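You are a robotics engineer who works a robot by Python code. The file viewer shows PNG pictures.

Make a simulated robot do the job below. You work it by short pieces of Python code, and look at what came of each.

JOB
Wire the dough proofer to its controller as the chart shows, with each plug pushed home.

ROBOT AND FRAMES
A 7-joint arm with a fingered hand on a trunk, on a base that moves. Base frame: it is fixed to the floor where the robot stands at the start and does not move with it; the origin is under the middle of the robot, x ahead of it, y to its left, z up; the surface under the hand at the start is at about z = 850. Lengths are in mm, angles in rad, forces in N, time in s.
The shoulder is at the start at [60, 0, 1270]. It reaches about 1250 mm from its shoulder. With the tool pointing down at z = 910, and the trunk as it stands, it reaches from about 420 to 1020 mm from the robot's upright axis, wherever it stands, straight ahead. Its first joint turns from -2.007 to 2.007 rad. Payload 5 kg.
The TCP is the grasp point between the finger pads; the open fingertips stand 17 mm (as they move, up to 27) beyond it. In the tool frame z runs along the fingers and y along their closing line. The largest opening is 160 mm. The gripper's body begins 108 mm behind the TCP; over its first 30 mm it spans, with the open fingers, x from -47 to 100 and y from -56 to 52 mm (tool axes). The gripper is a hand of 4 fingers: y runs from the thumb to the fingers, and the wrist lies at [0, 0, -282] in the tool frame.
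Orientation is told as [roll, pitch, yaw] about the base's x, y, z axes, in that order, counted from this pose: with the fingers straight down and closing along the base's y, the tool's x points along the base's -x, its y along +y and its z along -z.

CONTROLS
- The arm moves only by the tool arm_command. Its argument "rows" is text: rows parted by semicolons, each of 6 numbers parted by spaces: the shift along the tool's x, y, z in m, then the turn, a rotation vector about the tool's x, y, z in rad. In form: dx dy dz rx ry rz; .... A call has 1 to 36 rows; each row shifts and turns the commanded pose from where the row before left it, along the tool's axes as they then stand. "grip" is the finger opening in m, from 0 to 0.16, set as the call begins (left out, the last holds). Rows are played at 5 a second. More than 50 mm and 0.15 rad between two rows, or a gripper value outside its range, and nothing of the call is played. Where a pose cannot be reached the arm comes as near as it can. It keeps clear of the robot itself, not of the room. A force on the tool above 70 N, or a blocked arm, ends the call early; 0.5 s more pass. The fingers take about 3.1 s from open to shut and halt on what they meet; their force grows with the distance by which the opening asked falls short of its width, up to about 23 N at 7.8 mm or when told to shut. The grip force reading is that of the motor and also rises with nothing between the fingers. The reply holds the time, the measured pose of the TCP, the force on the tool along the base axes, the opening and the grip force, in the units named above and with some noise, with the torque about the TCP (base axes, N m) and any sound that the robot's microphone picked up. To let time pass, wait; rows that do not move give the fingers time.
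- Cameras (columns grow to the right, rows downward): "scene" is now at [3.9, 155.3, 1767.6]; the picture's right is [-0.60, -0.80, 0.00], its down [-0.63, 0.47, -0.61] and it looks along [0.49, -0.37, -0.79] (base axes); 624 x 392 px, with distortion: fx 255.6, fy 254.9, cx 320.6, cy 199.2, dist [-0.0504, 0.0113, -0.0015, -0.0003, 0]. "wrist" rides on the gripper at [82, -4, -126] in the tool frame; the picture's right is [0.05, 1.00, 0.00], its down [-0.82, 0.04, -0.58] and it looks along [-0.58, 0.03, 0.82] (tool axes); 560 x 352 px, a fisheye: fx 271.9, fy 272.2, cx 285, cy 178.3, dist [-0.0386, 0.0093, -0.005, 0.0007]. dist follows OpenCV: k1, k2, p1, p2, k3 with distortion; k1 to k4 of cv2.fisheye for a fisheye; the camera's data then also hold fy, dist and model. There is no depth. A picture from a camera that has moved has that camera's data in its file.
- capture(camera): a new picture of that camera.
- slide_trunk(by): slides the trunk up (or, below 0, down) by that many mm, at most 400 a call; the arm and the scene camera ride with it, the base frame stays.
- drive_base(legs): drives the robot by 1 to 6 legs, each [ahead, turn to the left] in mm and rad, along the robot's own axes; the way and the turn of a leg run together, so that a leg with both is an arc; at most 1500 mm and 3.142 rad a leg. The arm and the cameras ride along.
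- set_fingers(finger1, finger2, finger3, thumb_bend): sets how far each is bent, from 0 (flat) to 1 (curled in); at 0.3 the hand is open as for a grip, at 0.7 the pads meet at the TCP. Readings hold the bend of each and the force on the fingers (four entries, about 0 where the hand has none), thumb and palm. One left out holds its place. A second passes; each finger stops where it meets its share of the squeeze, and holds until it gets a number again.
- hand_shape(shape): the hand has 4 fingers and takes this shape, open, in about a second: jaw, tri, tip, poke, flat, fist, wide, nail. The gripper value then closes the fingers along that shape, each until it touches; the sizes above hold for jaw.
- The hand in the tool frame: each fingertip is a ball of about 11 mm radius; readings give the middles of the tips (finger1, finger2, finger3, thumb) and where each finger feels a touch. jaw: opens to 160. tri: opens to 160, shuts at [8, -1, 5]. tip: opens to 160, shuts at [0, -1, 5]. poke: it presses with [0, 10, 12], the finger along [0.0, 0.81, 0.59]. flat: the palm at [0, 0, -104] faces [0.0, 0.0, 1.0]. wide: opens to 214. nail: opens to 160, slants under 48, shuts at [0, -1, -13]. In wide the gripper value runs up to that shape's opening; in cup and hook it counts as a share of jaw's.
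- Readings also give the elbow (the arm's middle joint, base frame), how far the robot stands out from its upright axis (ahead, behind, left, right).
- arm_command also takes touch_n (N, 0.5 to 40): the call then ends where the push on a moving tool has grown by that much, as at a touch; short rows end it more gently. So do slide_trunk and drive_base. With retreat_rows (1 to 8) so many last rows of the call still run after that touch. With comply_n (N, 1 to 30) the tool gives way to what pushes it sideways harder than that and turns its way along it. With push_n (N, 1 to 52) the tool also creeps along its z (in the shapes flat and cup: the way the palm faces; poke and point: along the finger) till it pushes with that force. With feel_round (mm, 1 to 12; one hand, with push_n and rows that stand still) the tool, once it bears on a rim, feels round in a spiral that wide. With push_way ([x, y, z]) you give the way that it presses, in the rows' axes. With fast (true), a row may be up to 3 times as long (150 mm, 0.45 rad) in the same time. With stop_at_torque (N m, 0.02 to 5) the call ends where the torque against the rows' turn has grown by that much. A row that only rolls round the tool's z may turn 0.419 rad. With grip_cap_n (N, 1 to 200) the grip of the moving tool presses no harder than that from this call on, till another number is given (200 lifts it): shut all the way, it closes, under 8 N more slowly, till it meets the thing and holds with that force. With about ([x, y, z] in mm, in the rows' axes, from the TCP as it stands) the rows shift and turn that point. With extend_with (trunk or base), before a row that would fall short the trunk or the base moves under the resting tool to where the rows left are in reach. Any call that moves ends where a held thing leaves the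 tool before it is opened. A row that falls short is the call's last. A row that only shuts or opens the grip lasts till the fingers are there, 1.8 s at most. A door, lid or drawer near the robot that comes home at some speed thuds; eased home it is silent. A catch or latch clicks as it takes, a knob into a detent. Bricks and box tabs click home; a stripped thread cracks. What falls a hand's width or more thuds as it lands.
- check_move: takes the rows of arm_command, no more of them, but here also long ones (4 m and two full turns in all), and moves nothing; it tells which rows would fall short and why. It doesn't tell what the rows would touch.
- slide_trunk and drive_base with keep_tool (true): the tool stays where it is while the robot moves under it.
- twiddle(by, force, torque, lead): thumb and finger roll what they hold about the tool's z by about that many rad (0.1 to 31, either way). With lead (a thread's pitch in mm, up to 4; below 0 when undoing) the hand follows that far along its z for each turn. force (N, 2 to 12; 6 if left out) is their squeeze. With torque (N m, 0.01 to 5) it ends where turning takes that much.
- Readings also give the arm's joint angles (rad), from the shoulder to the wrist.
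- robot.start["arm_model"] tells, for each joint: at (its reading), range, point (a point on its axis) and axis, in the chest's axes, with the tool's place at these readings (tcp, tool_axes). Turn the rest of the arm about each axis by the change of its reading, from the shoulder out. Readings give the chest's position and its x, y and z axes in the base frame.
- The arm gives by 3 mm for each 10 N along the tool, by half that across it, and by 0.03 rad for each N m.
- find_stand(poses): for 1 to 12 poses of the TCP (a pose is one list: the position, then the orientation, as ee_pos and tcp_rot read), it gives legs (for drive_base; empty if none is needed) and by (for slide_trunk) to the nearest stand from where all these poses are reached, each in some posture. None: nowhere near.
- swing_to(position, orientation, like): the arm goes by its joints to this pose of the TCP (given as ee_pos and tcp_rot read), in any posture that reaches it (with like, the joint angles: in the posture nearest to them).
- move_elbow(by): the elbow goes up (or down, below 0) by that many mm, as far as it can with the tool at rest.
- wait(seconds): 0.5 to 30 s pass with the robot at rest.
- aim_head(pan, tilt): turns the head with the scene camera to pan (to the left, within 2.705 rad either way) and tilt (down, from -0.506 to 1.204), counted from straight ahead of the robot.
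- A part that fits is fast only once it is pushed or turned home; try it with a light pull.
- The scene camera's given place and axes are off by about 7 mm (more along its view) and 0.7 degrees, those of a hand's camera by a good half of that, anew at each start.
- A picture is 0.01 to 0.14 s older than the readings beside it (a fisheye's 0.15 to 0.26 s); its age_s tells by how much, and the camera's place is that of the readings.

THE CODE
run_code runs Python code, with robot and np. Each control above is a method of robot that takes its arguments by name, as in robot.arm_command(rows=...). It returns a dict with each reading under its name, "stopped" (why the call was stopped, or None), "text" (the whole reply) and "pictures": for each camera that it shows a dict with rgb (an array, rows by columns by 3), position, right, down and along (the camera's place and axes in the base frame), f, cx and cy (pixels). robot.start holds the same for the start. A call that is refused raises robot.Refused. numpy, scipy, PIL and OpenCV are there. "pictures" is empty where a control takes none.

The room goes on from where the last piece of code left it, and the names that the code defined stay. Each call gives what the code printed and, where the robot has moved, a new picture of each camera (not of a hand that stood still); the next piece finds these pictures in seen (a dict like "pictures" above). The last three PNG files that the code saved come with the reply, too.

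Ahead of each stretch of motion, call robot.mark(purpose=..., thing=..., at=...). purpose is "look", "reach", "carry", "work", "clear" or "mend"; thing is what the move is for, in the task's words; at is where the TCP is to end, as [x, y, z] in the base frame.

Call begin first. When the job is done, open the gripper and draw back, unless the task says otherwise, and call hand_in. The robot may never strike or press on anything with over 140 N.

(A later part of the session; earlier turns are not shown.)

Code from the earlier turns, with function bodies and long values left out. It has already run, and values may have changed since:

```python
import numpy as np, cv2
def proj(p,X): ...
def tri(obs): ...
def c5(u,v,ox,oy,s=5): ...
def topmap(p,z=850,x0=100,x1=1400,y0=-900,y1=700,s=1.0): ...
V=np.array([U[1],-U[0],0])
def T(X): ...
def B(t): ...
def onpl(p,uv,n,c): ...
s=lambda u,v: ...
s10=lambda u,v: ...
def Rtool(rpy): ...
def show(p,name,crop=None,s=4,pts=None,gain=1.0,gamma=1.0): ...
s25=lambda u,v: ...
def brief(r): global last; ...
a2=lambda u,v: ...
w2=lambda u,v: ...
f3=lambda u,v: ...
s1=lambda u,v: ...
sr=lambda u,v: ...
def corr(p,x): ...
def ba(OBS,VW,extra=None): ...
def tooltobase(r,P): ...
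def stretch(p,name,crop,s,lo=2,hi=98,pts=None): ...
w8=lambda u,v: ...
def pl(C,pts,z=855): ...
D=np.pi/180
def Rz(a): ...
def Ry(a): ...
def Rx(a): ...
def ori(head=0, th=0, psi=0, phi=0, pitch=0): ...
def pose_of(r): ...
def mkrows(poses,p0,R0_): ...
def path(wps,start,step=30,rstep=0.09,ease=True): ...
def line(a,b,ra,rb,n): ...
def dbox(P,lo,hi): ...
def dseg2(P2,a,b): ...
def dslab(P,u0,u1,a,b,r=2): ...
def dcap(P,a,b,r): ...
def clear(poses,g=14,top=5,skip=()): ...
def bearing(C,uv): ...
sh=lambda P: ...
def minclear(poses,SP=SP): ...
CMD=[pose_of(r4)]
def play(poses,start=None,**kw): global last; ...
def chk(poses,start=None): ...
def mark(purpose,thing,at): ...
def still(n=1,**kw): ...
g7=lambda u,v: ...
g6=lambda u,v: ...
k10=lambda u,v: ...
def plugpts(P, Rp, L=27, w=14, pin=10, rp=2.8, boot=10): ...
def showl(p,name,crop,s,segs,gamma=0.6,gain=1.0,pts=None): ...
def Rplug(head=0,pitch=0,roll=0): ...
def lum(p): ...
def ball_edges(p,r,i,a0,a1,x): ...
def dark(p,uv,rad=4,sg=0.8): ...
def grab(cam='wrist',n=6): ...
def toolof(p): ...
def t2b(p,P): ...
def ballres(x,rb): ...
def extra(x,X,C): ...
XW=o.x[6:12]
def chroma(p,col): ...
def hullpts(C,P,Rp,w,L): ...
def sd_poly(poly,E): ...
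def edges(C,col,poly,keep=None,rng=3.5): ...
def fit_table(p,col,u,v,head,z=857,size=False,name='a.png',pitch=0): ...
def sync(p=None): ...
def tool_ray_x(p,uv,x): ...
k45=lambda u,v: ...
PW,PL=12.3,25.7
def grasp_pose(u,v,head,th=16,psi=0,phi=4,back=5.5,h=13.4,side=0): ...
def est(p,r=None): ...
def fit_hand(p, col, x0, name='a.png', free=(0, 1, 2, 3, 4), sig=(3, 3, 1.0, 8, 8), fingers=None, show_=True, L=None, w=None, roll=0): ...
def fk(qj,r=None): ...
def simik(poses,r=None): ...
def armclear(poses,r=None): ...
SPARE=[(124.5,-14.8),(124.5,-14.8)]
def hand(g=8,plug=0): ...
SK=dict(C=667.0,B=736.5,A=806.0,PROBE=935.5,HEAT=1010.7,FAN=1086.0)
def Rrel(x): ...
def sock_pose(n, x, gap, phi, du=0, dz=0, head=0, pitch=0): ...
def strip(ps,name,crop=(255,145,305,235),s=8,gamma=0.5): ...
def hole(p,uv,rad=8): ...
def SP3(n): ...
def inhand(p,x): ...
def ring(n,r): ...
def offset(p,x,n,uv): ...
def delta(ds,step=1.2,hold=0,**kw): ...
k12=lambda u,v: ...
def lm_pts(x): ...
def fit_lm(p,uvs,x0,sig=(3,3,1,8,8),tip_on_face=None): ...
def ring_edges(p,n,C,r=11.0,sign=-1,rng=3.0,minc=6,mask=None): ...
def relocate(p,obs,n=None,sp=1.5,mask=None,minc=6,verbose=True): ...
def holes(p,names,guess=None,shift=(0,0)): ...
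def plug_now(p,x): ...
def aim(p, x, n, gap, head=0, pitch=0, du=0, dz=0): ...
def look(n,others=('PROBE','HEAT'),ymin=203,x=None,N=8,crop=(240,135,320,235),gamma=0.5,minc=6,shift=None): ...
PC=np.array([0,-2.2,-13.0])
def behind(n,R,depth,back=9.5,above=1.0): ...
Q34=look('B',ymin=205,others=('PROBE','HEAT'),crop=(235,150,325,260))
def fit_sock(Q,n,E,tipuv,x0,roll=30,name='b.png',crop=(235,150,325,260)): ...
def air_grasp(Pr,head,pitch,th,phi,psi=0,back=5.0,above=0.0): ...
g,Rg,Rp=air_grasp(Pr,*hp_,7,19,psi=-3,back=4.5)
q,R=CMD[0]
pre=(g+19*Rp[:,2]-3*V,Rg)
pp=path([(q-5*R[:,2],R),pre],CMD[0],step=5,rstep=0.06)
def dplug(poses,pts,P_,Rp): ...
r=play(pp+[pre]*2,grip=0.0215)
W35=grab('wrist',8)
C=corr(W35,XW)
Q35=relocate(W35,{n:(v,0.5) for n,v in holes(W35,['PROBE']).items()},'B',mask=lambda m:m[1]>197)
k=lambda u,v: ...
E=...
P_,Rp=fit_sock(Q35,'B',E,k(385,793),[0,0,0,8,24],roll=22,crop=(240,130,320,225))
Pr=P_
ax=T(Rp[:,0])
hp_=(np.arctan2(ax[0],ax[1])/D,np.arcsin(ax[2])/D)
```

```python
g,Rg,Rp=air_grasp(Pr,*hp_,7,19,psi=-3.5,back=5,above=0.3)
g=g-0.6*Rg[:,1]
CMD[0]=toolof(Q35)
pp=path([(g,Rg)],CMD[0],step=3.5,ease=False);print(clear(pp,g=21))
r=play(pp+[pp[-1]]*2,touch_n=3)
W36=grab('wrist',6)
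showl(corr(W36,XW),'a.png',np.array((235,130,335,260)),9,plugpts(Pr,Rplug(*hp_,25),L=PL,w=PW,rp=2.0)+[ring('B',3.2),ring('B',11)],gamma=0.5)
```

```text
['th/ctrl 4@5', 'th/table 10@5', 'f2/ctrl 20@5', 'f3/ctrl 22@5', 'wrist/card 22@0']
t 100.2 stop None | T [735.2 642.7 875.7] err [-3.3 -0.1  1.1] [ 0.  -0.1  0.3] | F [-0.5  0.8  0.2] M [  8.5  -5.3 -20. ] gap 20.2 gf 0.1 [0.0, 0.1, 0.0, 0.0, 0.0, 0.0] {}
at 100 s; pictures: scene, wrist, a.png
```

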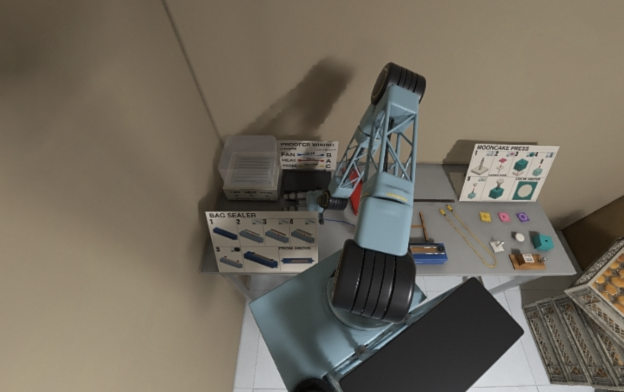

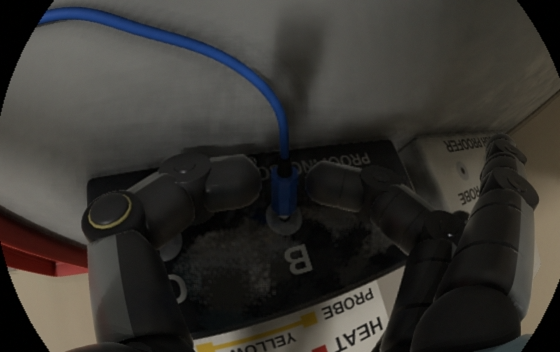

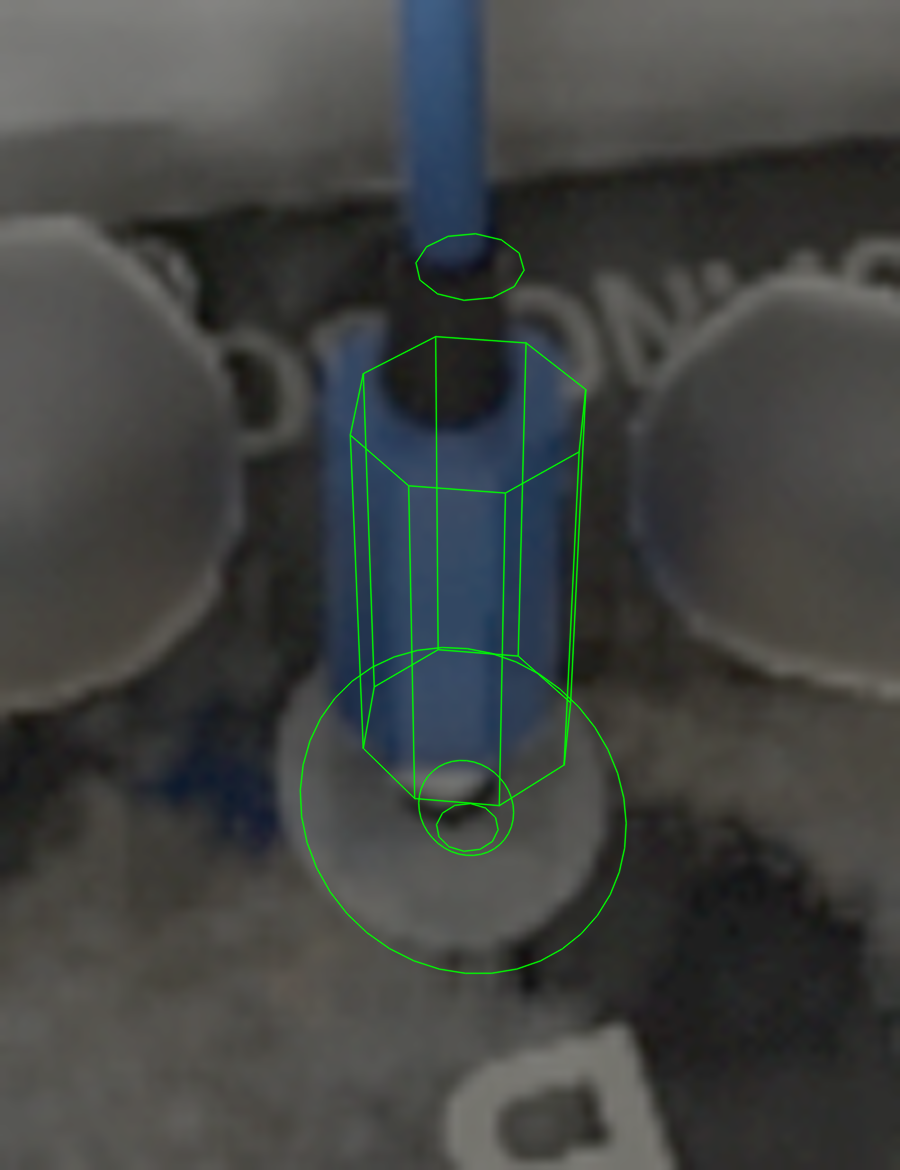

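```python
Q36=relocate(W36,{n:(v,0.5) for n,v in holes(W36,['PROBE']).items()},'B',mask=lambda m:m[1]>215)
print('pads rel plug',(t2b(Q36,PC)-Pr)@Rp)
CMD[0]=toolof(Q36)
r=still(4,grip=0.0,grip_cap_n=10);print(r['fingertips'],r['bend'])
W37=grab('wrist',8)
show(W37,'a.png',(240,135,320,235),10,gamma=0.5)
```

```text
reloc [1.8 2.  1.6] [ 0.6 -0.8 -0.7] res [-0.4  0.9] ring n 22 mean -0.01 rms 0.13
pads rel plug [ 6.  -1.3  1.2]
t 102.0 stop None | T [735.3 642.5 875.8] err [-2.3 -1.1  0.2] [-0.  -0.   0.2] | F [-0.  -0.2  0.1] M [-10.7 -16.9   0. ] gap 9.5 gf 9.9 [0.1, 7.9, 0.0, 0.0, 7.0, 0.0] {'touch': [None, [-0.5, 6.3, -11.2], None, [0.4, -8.4, -13.6]]}
[[30.5, 101.0, 2.4], [-0.4, 13.9, -11.9], [-30.0, 104.8, 0.6], [0.2, -17.0, -14.3]] [0.22, 0.73, 0.18, 0.58]
at 102 s; pictures: scene, wrist, a.png
```

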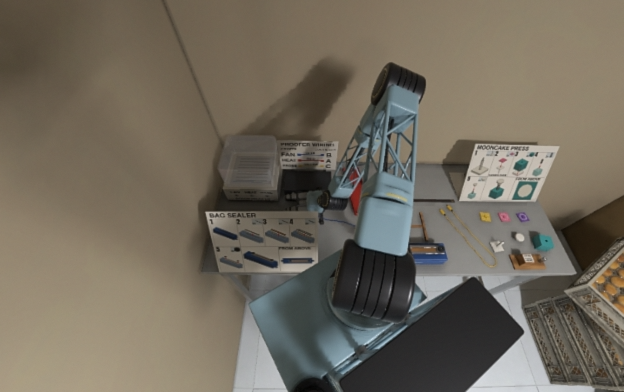

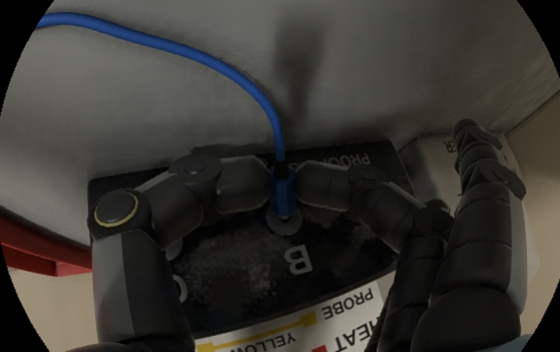

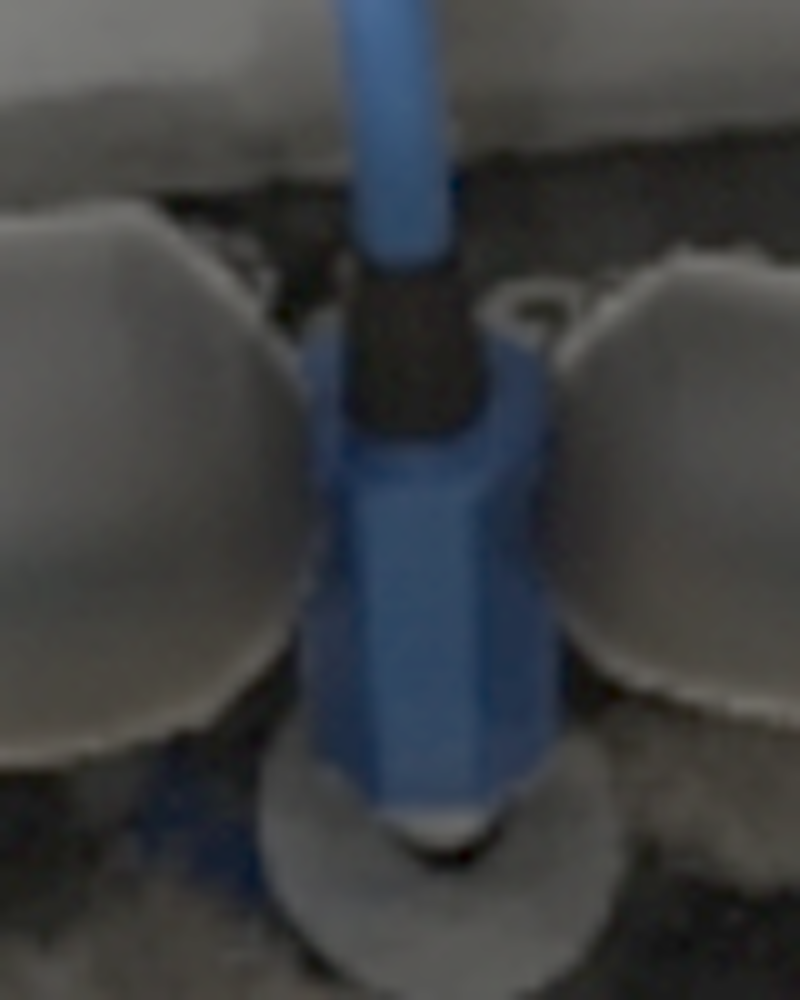

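```python
r=robot.set_fingers(finger1=0.0,finger3=0.0);brief(r);print(r['fingertips'],r['finger forces'])
W38=grab('wrist',8)
Q38=relocate(W38,{n:(v,0.5) for n,v in holes(W38,['PROBE']).items()},'B',mask=lambda m:m[1]>217)
k=lambda u,v:c5(u,v,240,135,10)
q,R=toolof(Q38);x0=np.r_[R.T@(Pr-q),-4,7];print(x0)
xh=fit_lm(Q38,[k(415,440),k(417,490),k(432,808),k(442,848),k(403,268)],x0,sig=(3,3,0.8,8,4))
print(T(plug_now(Q38,xh)[0]))
SPARE[:]=[(116,-8),(118,-9)]
for phi in (34,38,42):
    tg=sock_pose('B',xh,12,phi);pp=path([(q-2.5*V,R),tg],(q,R),step=4,rstep=0.06)
    print(phi,len(pp),clear(pp,g=9,top=3),clear([sock_pose('B',xh,0,phi)],g=9,top=3),armclear(pp)[0])
```

```text
t 102.9 stop None | T [735.3 642.5 875.8] rpy [0.378, -0.549, -0.5] | F(T) [-0.1 -0.3  0. ] M [-0.03, 0.04, 0.02] gap 118.9 gf 7.5
[[30.0, 112.2, -4.4], [-0.4, 13.9, -11.9], [-29.5, 102.8, 1.9], [0.2, -17.0, -14.3]] [0.1, 7.8, 0.0, 0.1, 7.0, 0.0]
reloc [ 0.4 -0.3  4.9] [ 0.4 -0.7  0.2] res [0.3 0.3] ring n 5 mean 0.00 rms 0.00
[ 5.8 -1.8 -8.3 -4.   7. ]
lm [1.67, -2.31, -8.68, -5.2, 8.49] +- [0.6 0.1 0.8 0.4 0.6] res [-0.1  0.3 -0.3 -0.9  0.2  0.2 -0.1 -0.1  0.2  0.4]
[737.7 667.8 899.4]
34 12 ['f3/ctrl 0@8', 'th/ctrl 8@0', 'th/table 14@5'] ['f3/ctrl 4@0', 'palm/ctrl 7@0', 'f2/ctrl 10@0'] [('card', (20, 0)), ('lever', (44, 0)), ('chart', (131, 11))]
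38 13 ['f3/ctrl 4@8', 'th/ctrl 8@0', 'palm/ctrl 11@12'] ['palm/ctrl 1@0', 'f2/ctrl 10@0', 'f3/ctrl 11@0'] [('card', (20, 0)), ('lever', (44, 1)), ('chart', (132, 12))]
42 13 ['f3/ctrl 8@7', 'th/ctrl 8@0', 'palm/ctrl 9@12'] ['palm/ctrl -3@0', 'f2/ctrl 10@0', 'th/table 13@0'] [('card', (20, 0)), ('lever', (43, 1)), ('chart', (135, 12))]
at 103 s; pictures: scene, wrist
```

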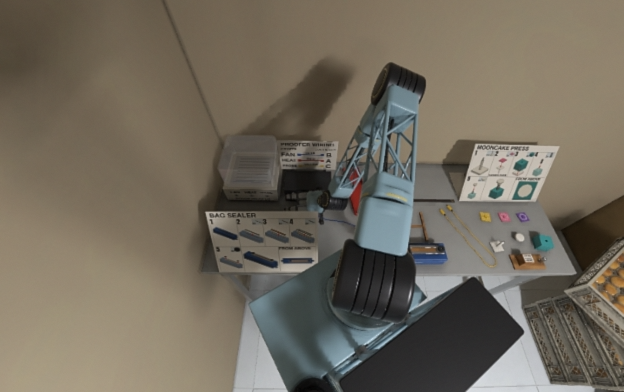

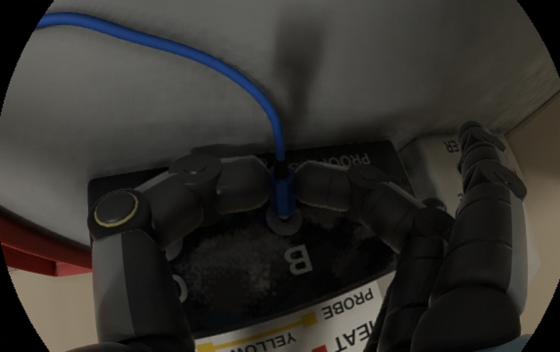

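```python
Q38=dict(Q36);Q38['rgb']=W38['rgb']
q,R=toolof(Q38);x0=np.r_[R.T@(Pr-q),-4,7];print(x0)
xh=fit_lm(Q38,[k(415,440),k(417,490),k(432,808),k(442,848),k(403,268)],x0,sig=(3,3,0.8,8,4))
print(T(plug_now(Q38,xh)[0]))
showl(corr(Q38,XW),'a.png',np.array((240,135,320,245)),10,plugpts(*inhand(Q38,xh),L=PL,w=PW,rp=2.0)+[ring('B',3.2),ring('B',11)],gamma=0.5)
for phi in (34,36,38,42):
    tg=sock_pose('B',xh,12,phi);pp=path([(q-2.5*V,R),sock_pose('B',xh,14,phi-3,head=3,pitch=10),tg],(q,R),step=4,rstep=0.06)
    print(phi,len(pp),clear(pp,g=9,top=3),clear([sock_pose('B',xh,0,phi)],g=9,top=3),armclear(pp)[0])
```

```text
[  6.2  -1.3 -12.6  -4.    7. ]
lm [4.54, -2.42, -12.64, -5.1, 10.14] +- [0.6 0.1 0.8 0.4 0.6] res [-0.1  0.3 -0.3 -0.6  0.2  0.4 -0.1 -0.2  0.2  0.1]
[737.4 666.4 896.8]
34 12 ['f3/ctrl 0@8', 'th/ctrl 6@0', 'th/table 11@4'] ['f3/ctrl 2@0', 'palm/ctrl 4@0', 'f2/ctrl 7@0'] [('card', (21, 0)), ('lever', (46, 1)), ('chart', (135, 11))]
36 12 ['f3/ctrl 3@8', 'th/ctrl 6@0', 'th/table 10@5'] ['palm/ctrl 2@0', 'f3/ctrl 5@0', 'f2/ctrl 7@0'] [('card', (21, 0)), ('lever', (46, 2)), ('chart', (136, 11))]
38 13 ['th/ctrl 6@0', 'f3/ctrl 7@9', 'th/table 9@7'] ['palm/ctrl -1@0', 'f2/ctrl 7@0', 'f3/ctrl 9@0'] [('card', (21, 0)), ('lever', (45, 2)), ('chart', (136, 12))]
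42 13 ['th/ctrl 6@0', 'th/table 7@8', 'palm/ctrl 8@12'] ['palm/ctrl -4@0', 'f2/ctrl 7@0', 'th/table 11@0'] [('card', (21, 0)), ('lever', (44, 3)), ('chart', (138, 12))]
at 103 s; pictures: a.png
```

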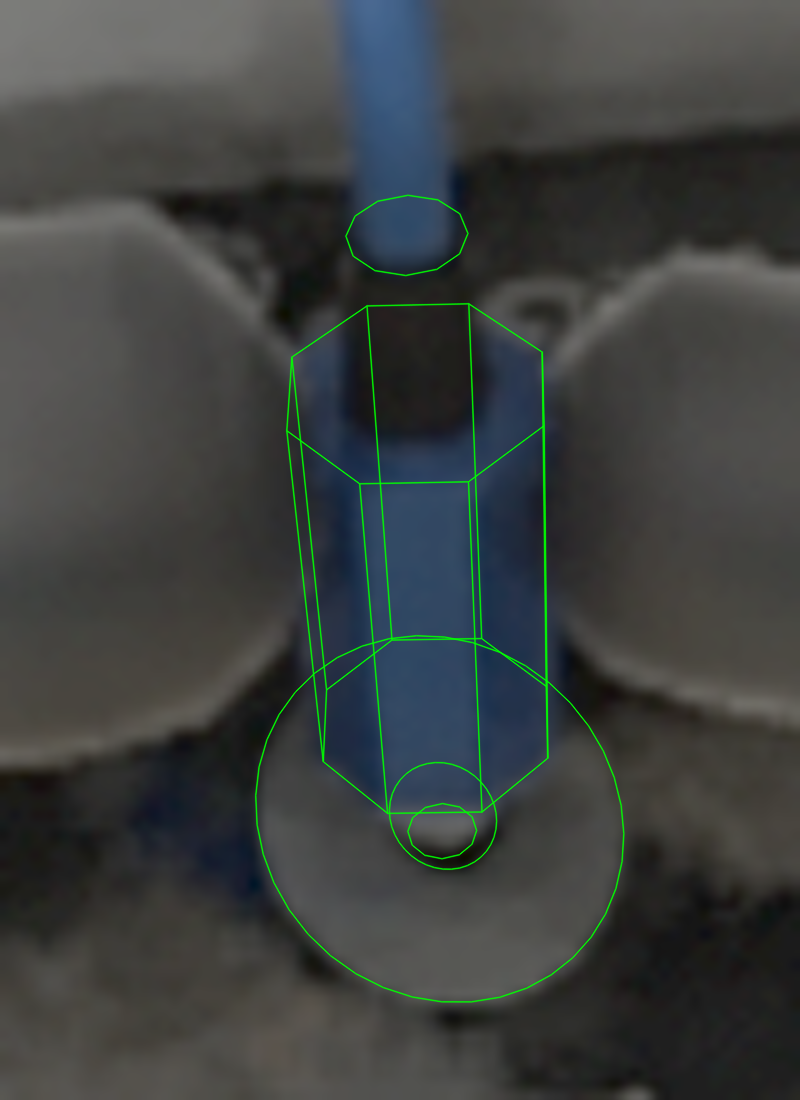

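```python
xh=np.array([4.6,-2.3,-12.9,-5.0,9.5])
CMD[0]=(q,R);tg=sock_pose('B',xh,13,36)
mark('work','blue plug into socket B',T(sock_pose('B',xh,0,36)[0]))
pp=path([(q-5*V,R),sock_pose('B',xh,17,33,head=3,pitch=11),tg],(q,R),step=3.5,rstep=0.055);print(clear(pp,g=9,top=3))
r=play(pp+[tg]*2,touch_n=4);print(r['fingertips'])
W39=grab('wrist',8);show(corr(W39,XW),'b.png',None,3,[SP3(n) for n in SK],gamma=0.5)
showl(corr(W39,XW),'a.png',np.array((240,135,320,245)),10,plugpts(*inhand(W39,xh),L=PL,w=PW,rp=2.0)+[ring('B',3.2),ring('B',11)],gamma=0.5)
```

```text
['f3/ctrl 4@10', 'th/ctrl 6@0', 'th/table 10@8']
t 105.8 stop stopped in row 12: the force on the tool changed by as much as was asked; the commanded pose now lies on the row's line, as far along as the tool got | T [740.7 628.3 882.6] err [-4.3 -3.1 -5.3] [-8.5 -2.2  2.5] | F [ 1.1 -1.8 -0.6] M [-71.2 -37.8 140. ] gap 129.5 gf 8.4 [0.0, 7.5, 1.2, 0.0, 7.6, 0.0] {'touch': [None, [0.0, 5.9, -11.2], [-38.9, 102.7, 6.0], [0.8, -8.0, -12.7]]}
[[30.3, 123.4, -14.0], [-0.4, 13.9, -11.9], [-30.3, 102.6, 2.7], [0.2, -17.0, -14.3]]
at 106 s; pictures: scene, wrist, b.png, a.png
```

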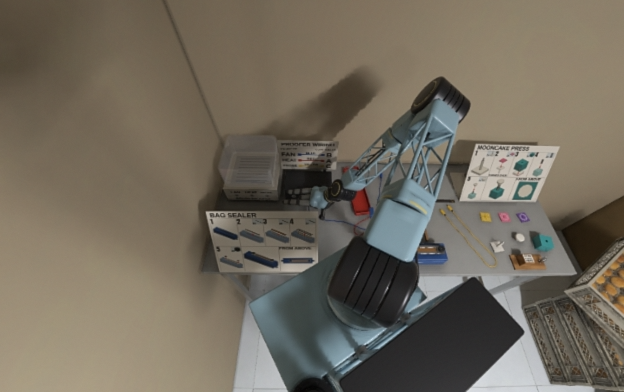

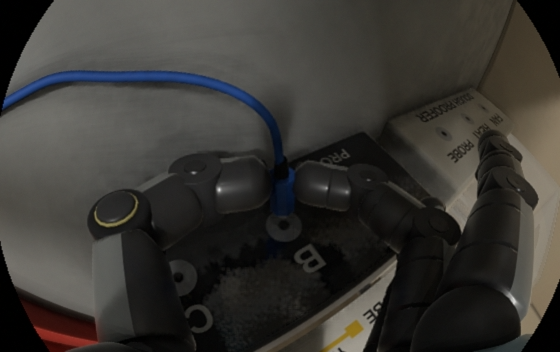

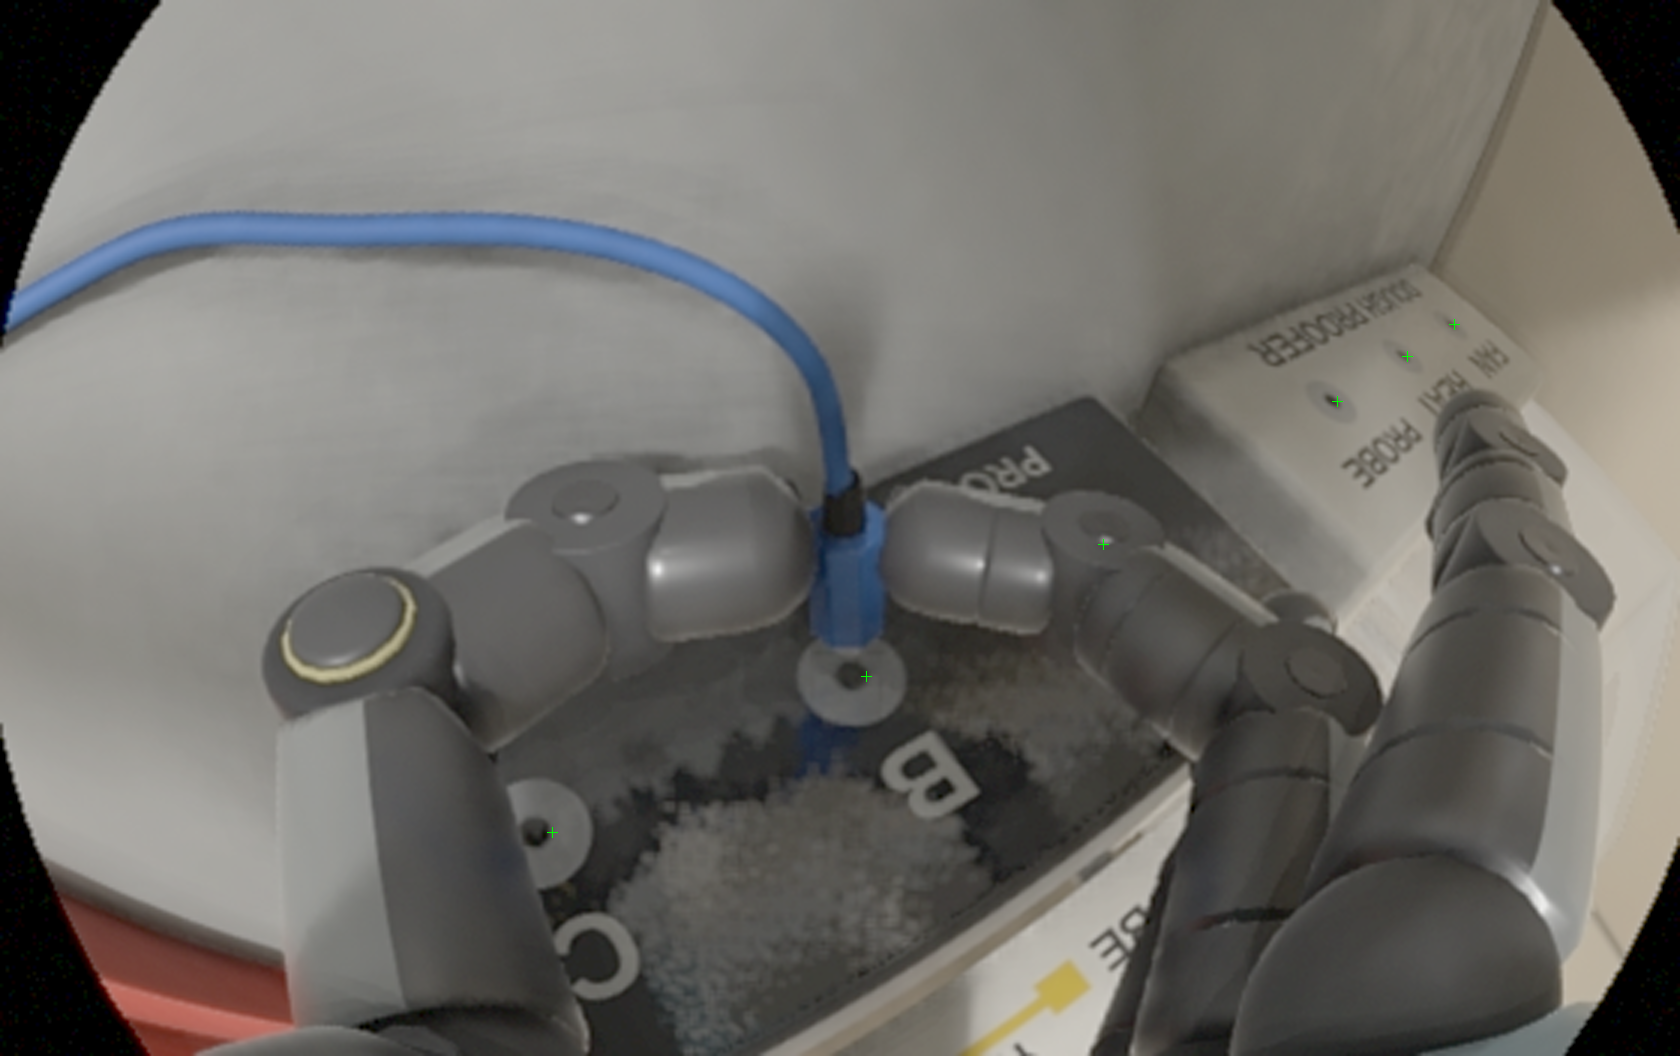

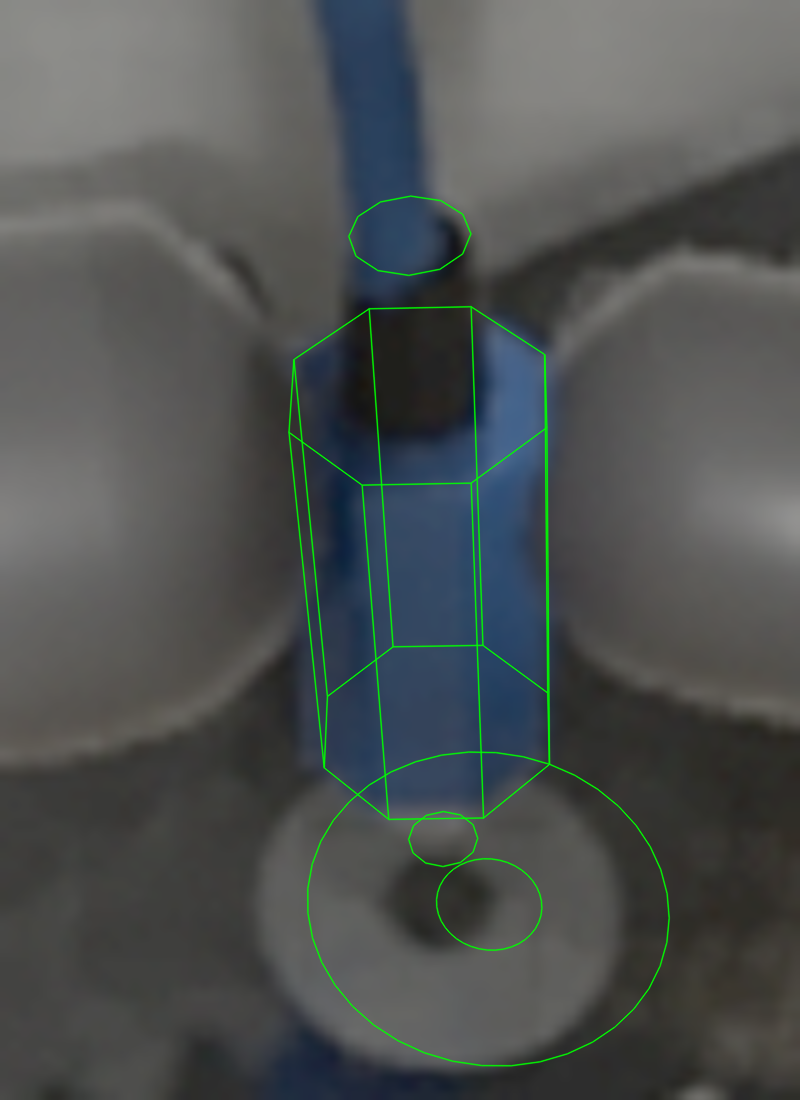

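```python
r=delta([[0,-3.5,1]],step=2)
r=robot.set_fingers(finger3=0.0);brief(r);print(r['fingertips'],r['bend'],r['finger forces'])
r=robot.wait(seconds=0.6);print(r['fingertips'],r['bend'],r['finger forces'])
```

```text
t 106.8 stop None | T [740.8 626.2 882.7] err [ 0.1  1.4 -0.9] [ 0.2 -0.  -0.3] | F [1.  0.2 0.9] M [ 22.2  -2.2 -50. ] gap 132.5 gf 8.1 [0.1, 7.4, 0.1, 0.1, 7.6, 0.0] {'touch': [None, [0.2, 6.4, -11.4], None, [0.9, -7.9, -11.6]]}
t 107.7 stop None | T [740.6 626.2 882.8] rpy [0.61, -0.232, -0.691] | F(T) [-0.3  0.2 -0.5] M [0.02, -0.01, -0.01] gap 135.3 gf 7.1
[[30.5, 129.3, -19.3], [-0.4, 13.9, -11.9], [-30.4, 103.5, 0.4], [0.2, -17.0, -14.3]] [0.0, 0.73, 0.2, 0.58] [0.1, 7.5, 0.0, 0.0, 7.5, 0.0]
[[30.5, 129.3, -19.3], [-0.4, 13.9, -11.9], [-30.1, 105.6, -1.2], [0.2, -17.0, -14.3]] [0.0, 0.73, 0.18, 0.58] [0.0, 7.5, 0.0, 0.1, 7.6, 0.0]
at 108 s; pictures: scene, wrist
```

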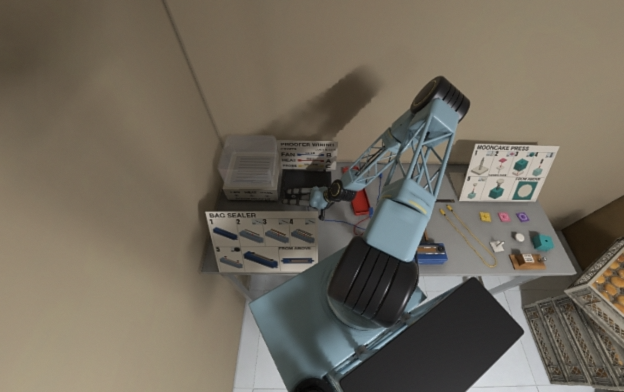

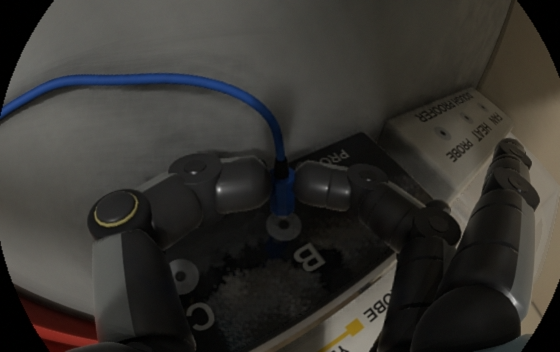

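```python
r=robot.wait(seconds=4);print(r['fingertips'],r['bend'],r['finger forces'],r['touch']);last=r
Q40=look('B',ymin=218,others=('PROBE','HEAT','C'),crop=(240,135,320,250))
```

```text
[[30.5, 129.3, -19.3], [-0.4, 13.9, -11.9], [-30.1, 105.6, -1.2], [0.2, -17.0, -14.3]] [0.0, 0.73, 0.18, 0.58] [0.1, 7.5, 0.0, 0.0, 7.6, 0.1] [None, [0.2, 5.9, -10.7], None, [0.8, -8.1, -11.4]]
reloc [0.5 0.2 0.7] [ 1.1 -0.9 -3.3] res [-0.6  0.6 -0.2  0.4 -0.6 -4.2] ring n 29 mean -0.04 rms 0.10
hole-tip [ 1.4 10.  -1.1] axis head 2.2 pitch 8.2 tool [742.2 625.8 884.7]
at 112 s; pictures: scene, wrist, a.png
```

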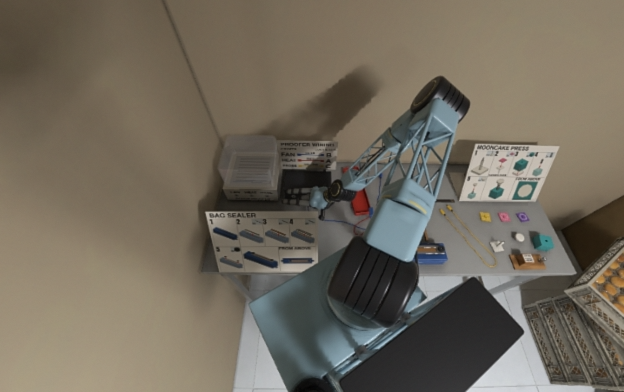

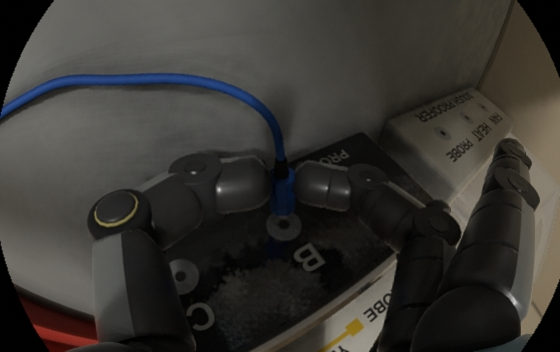

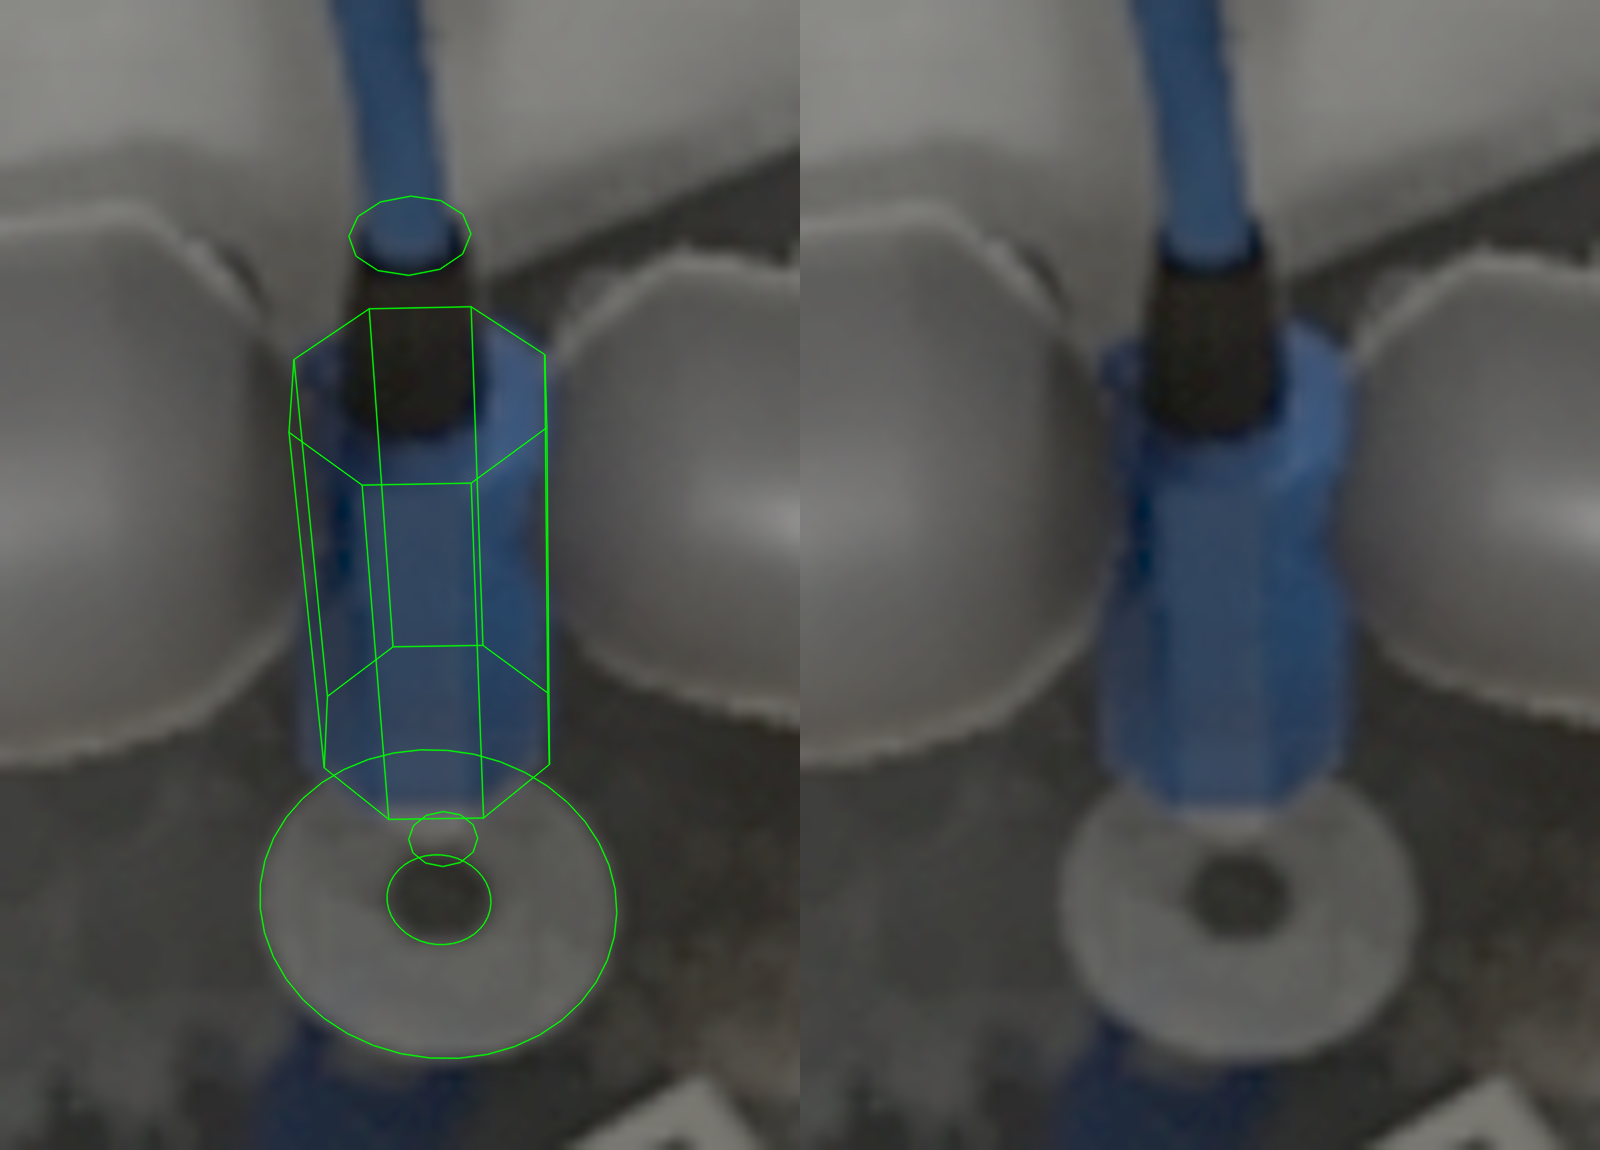

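```python
import inspect
ps=grab('scene',6); show(ps,'s.png',None,2,gamma=0.8)
pw=grab('wrist',6); show(pw,'w.png',None,2,gamma=0.7)
Q=look('B')
```

```text
reloc [0.5 0.1 0.8] [ 0.6 -0.4 -2.9] res [-0.6  0.9 -0.1  0.8] ring n 37 mean -0.05 rms 0.10
hole-tip [ 1.4 10.1 -1.2] axis head 2.2 pitch 8.2 tool [742.1 625.7 884.7]
at 112 s; pictures: s.png, w.png, a.png
```

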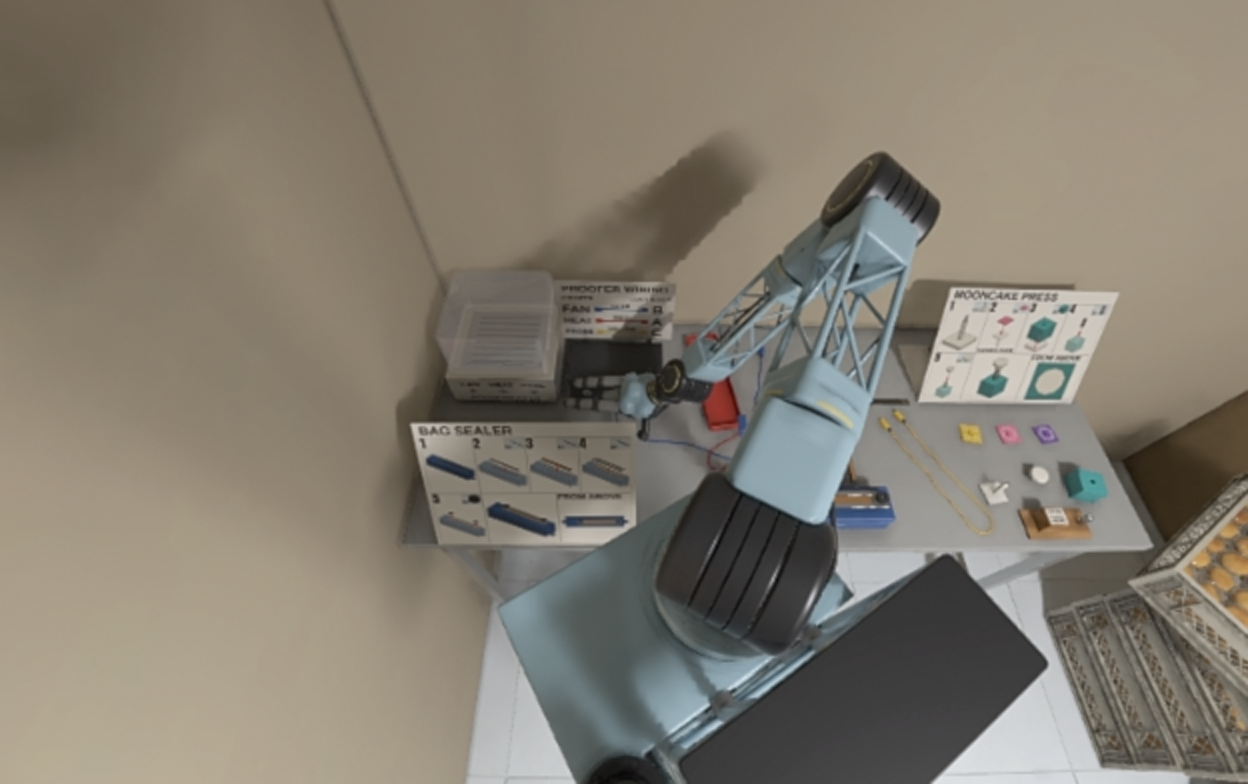

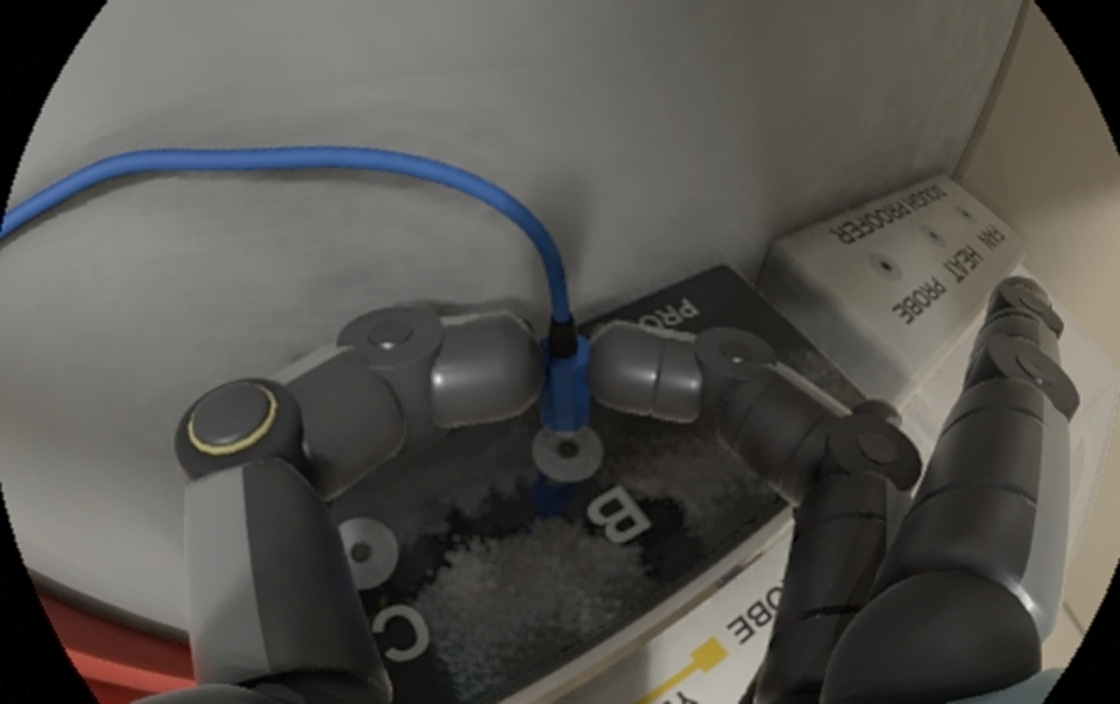

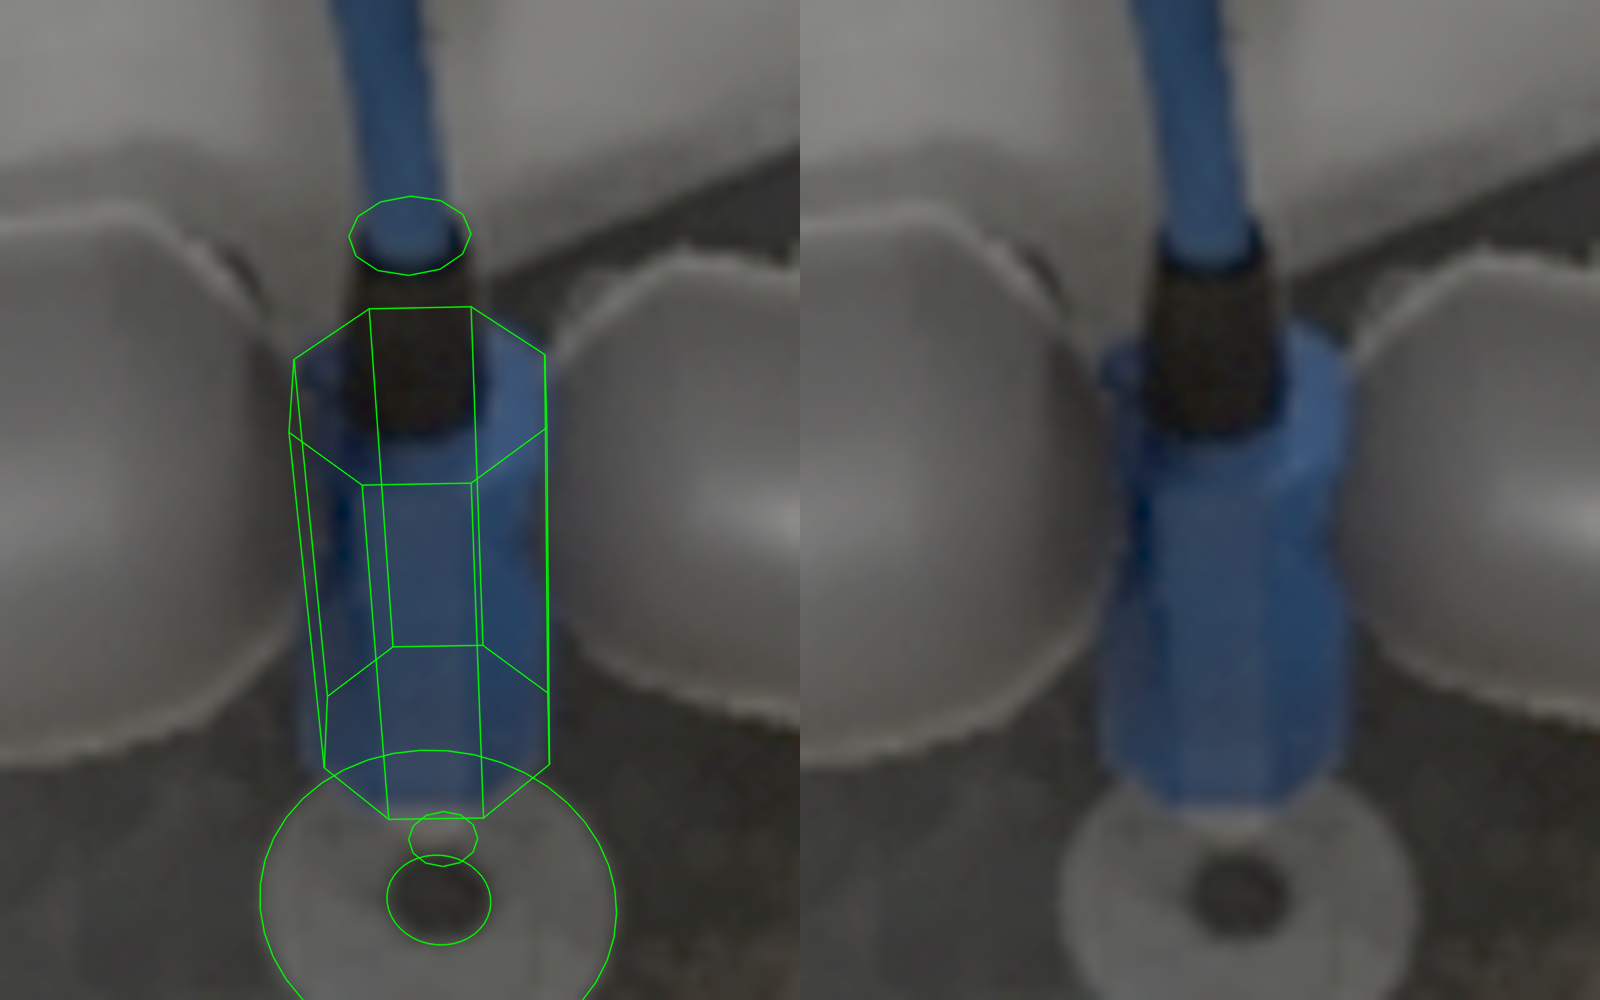

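```python
SPARE[:]=[(129,-19),(105.6,-1.2)]
print('now',clear([toolof(Q)],12,8))
print('f3 tip',T(t2b(Q,last['fingertips'][2])))
xh=np.array([4.6,-2.3,-12.9,-4.2,10.2])
for phi in (34,38,42,46,50,55):
    P=sock_pose('B',xh,0,phi)
    print(phi,clear([P],12,7),T(P[0]+P[1]@np.array([-30.1,105.6,-1.2])))
```

```text
now ['f3/ctrl 1@0', 'th/table 11@0', 'palm/ctrl 23@0', 'th/ctrl 28@0', 'f2/ctrl 30@0', 'f2/table 41@0', 'f3/prf 45@0', 'f1/ctrl 65@0']
f3 tip [825.3 651.9 951.5]
34 ['f3/ctrl -11@0', 'palm/ctrl 4@0', 'f2/ctrl 8@0', 'th/ctrl 11@0', 'th/table 15@0', 'f1/ctrl 36@0', 'f3/prf 42@0'] [826.5 681.6 950.8]
38 ['f3/ctrl -5@0', 'palm/ctrl -1@0', 'f2/ctrl 8@0', 'th/ctrl 11@0', 'th/table 12@0', 'f1/ctrl 40@0', 'f2/table 45@0'] [822.5 681.6 957. ]
42 ['palm/ctrl -4@0', 'f3/ctrl 1@0', 'f2/ctrl 8@0', 'th/table 9@0', 'th/ctrl 11@0', 'f1/ctrl 44@0', 'f2/table 46@0'] [818.1 681.6 962.8]
46 ['palm/ctrl -5@0', 'f3/ctrl 6@0', 'th/table 7@0', 'f2/ctrl 8@0', 'th/ctrl 11@0', 'wrist/ctrl 47@0', 'f2/table 47@0'] [813.3 681.6 968.4]
50 ['palm/ctrl -5@0', 'th/table 4@0', 'f2/ctrl 8@0', 'th/ctrl 11@0', 'f3/ctrl 12@0', 'wrist/ctrl 41@0', 'f2/table 48@0'] [808.1 681.6 973.6]
55 ['palm/ctrl -7@0', 'th/table 2@0', 'f2/ctrl 8@0', 'th/ctrl 11@0', 'f3/ctrl 17@0', 'wrist/ctrl 35@0', 'f2/table 49@0'] [801.1 681.6 979.5]
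at 112 s; pictures: none, as the robot has not moved
```

```python
mark('work','blue plug into socket B',[736.5,640,885])
r=robot.set_fingers(finger3=0.03); last=r
print(r['text'])
```

```text
time: 113.2
ee_pos: [925.1, 291.4, 882.8]
tcp_rot: [0.61, -0.232, -0.691]
ft_force: [-0.2, -0.1, -1.4]
mean force: [0.3, -0.13, 0.02]
ft_torque: [-0.01, -0.01, -0.01]
finger_gap: 135.3
finger_force: 7.8
shape: fingers
bend: [0.0, 0.73, 0.08, 0.58]
finger forces: [0.0, 7.5, 0.1, 0.1, 7.6, 0.0]
fingertips: [[30.5, 129.3, -19.3], [-0.4, 13.9, -11.9], [-30.3, 116.8, -8.5], [0.2, -17.0, -14.3]]
touch: [-, [0.3, 5.4, -10.7], -, [1.3, -7.8, -12.5]]
joint angles: [1.056, 1.36, 0.478, 2.084, -0.531, -0.36, -1.405]
elbow: [663.9, 11.4, 1515.8]
trunk travel left (down, up): [-803.0, 187.0]
robot x, y, heading: [340.0, 433.6, 0.004]
stands out: [666.0, 310.0, 350.0, 518.0]
chest position: [342.5, 434.3, 1447.2]
chest axes: [[1.0, -0.0012, -0.0001], [0.0012, 1.0, 0.0001], [0.0001, -0.0001, 1.0]]
head pan, tilt: [-0.552, 1.0]
at 113 s; pictures: scene, wrist
```

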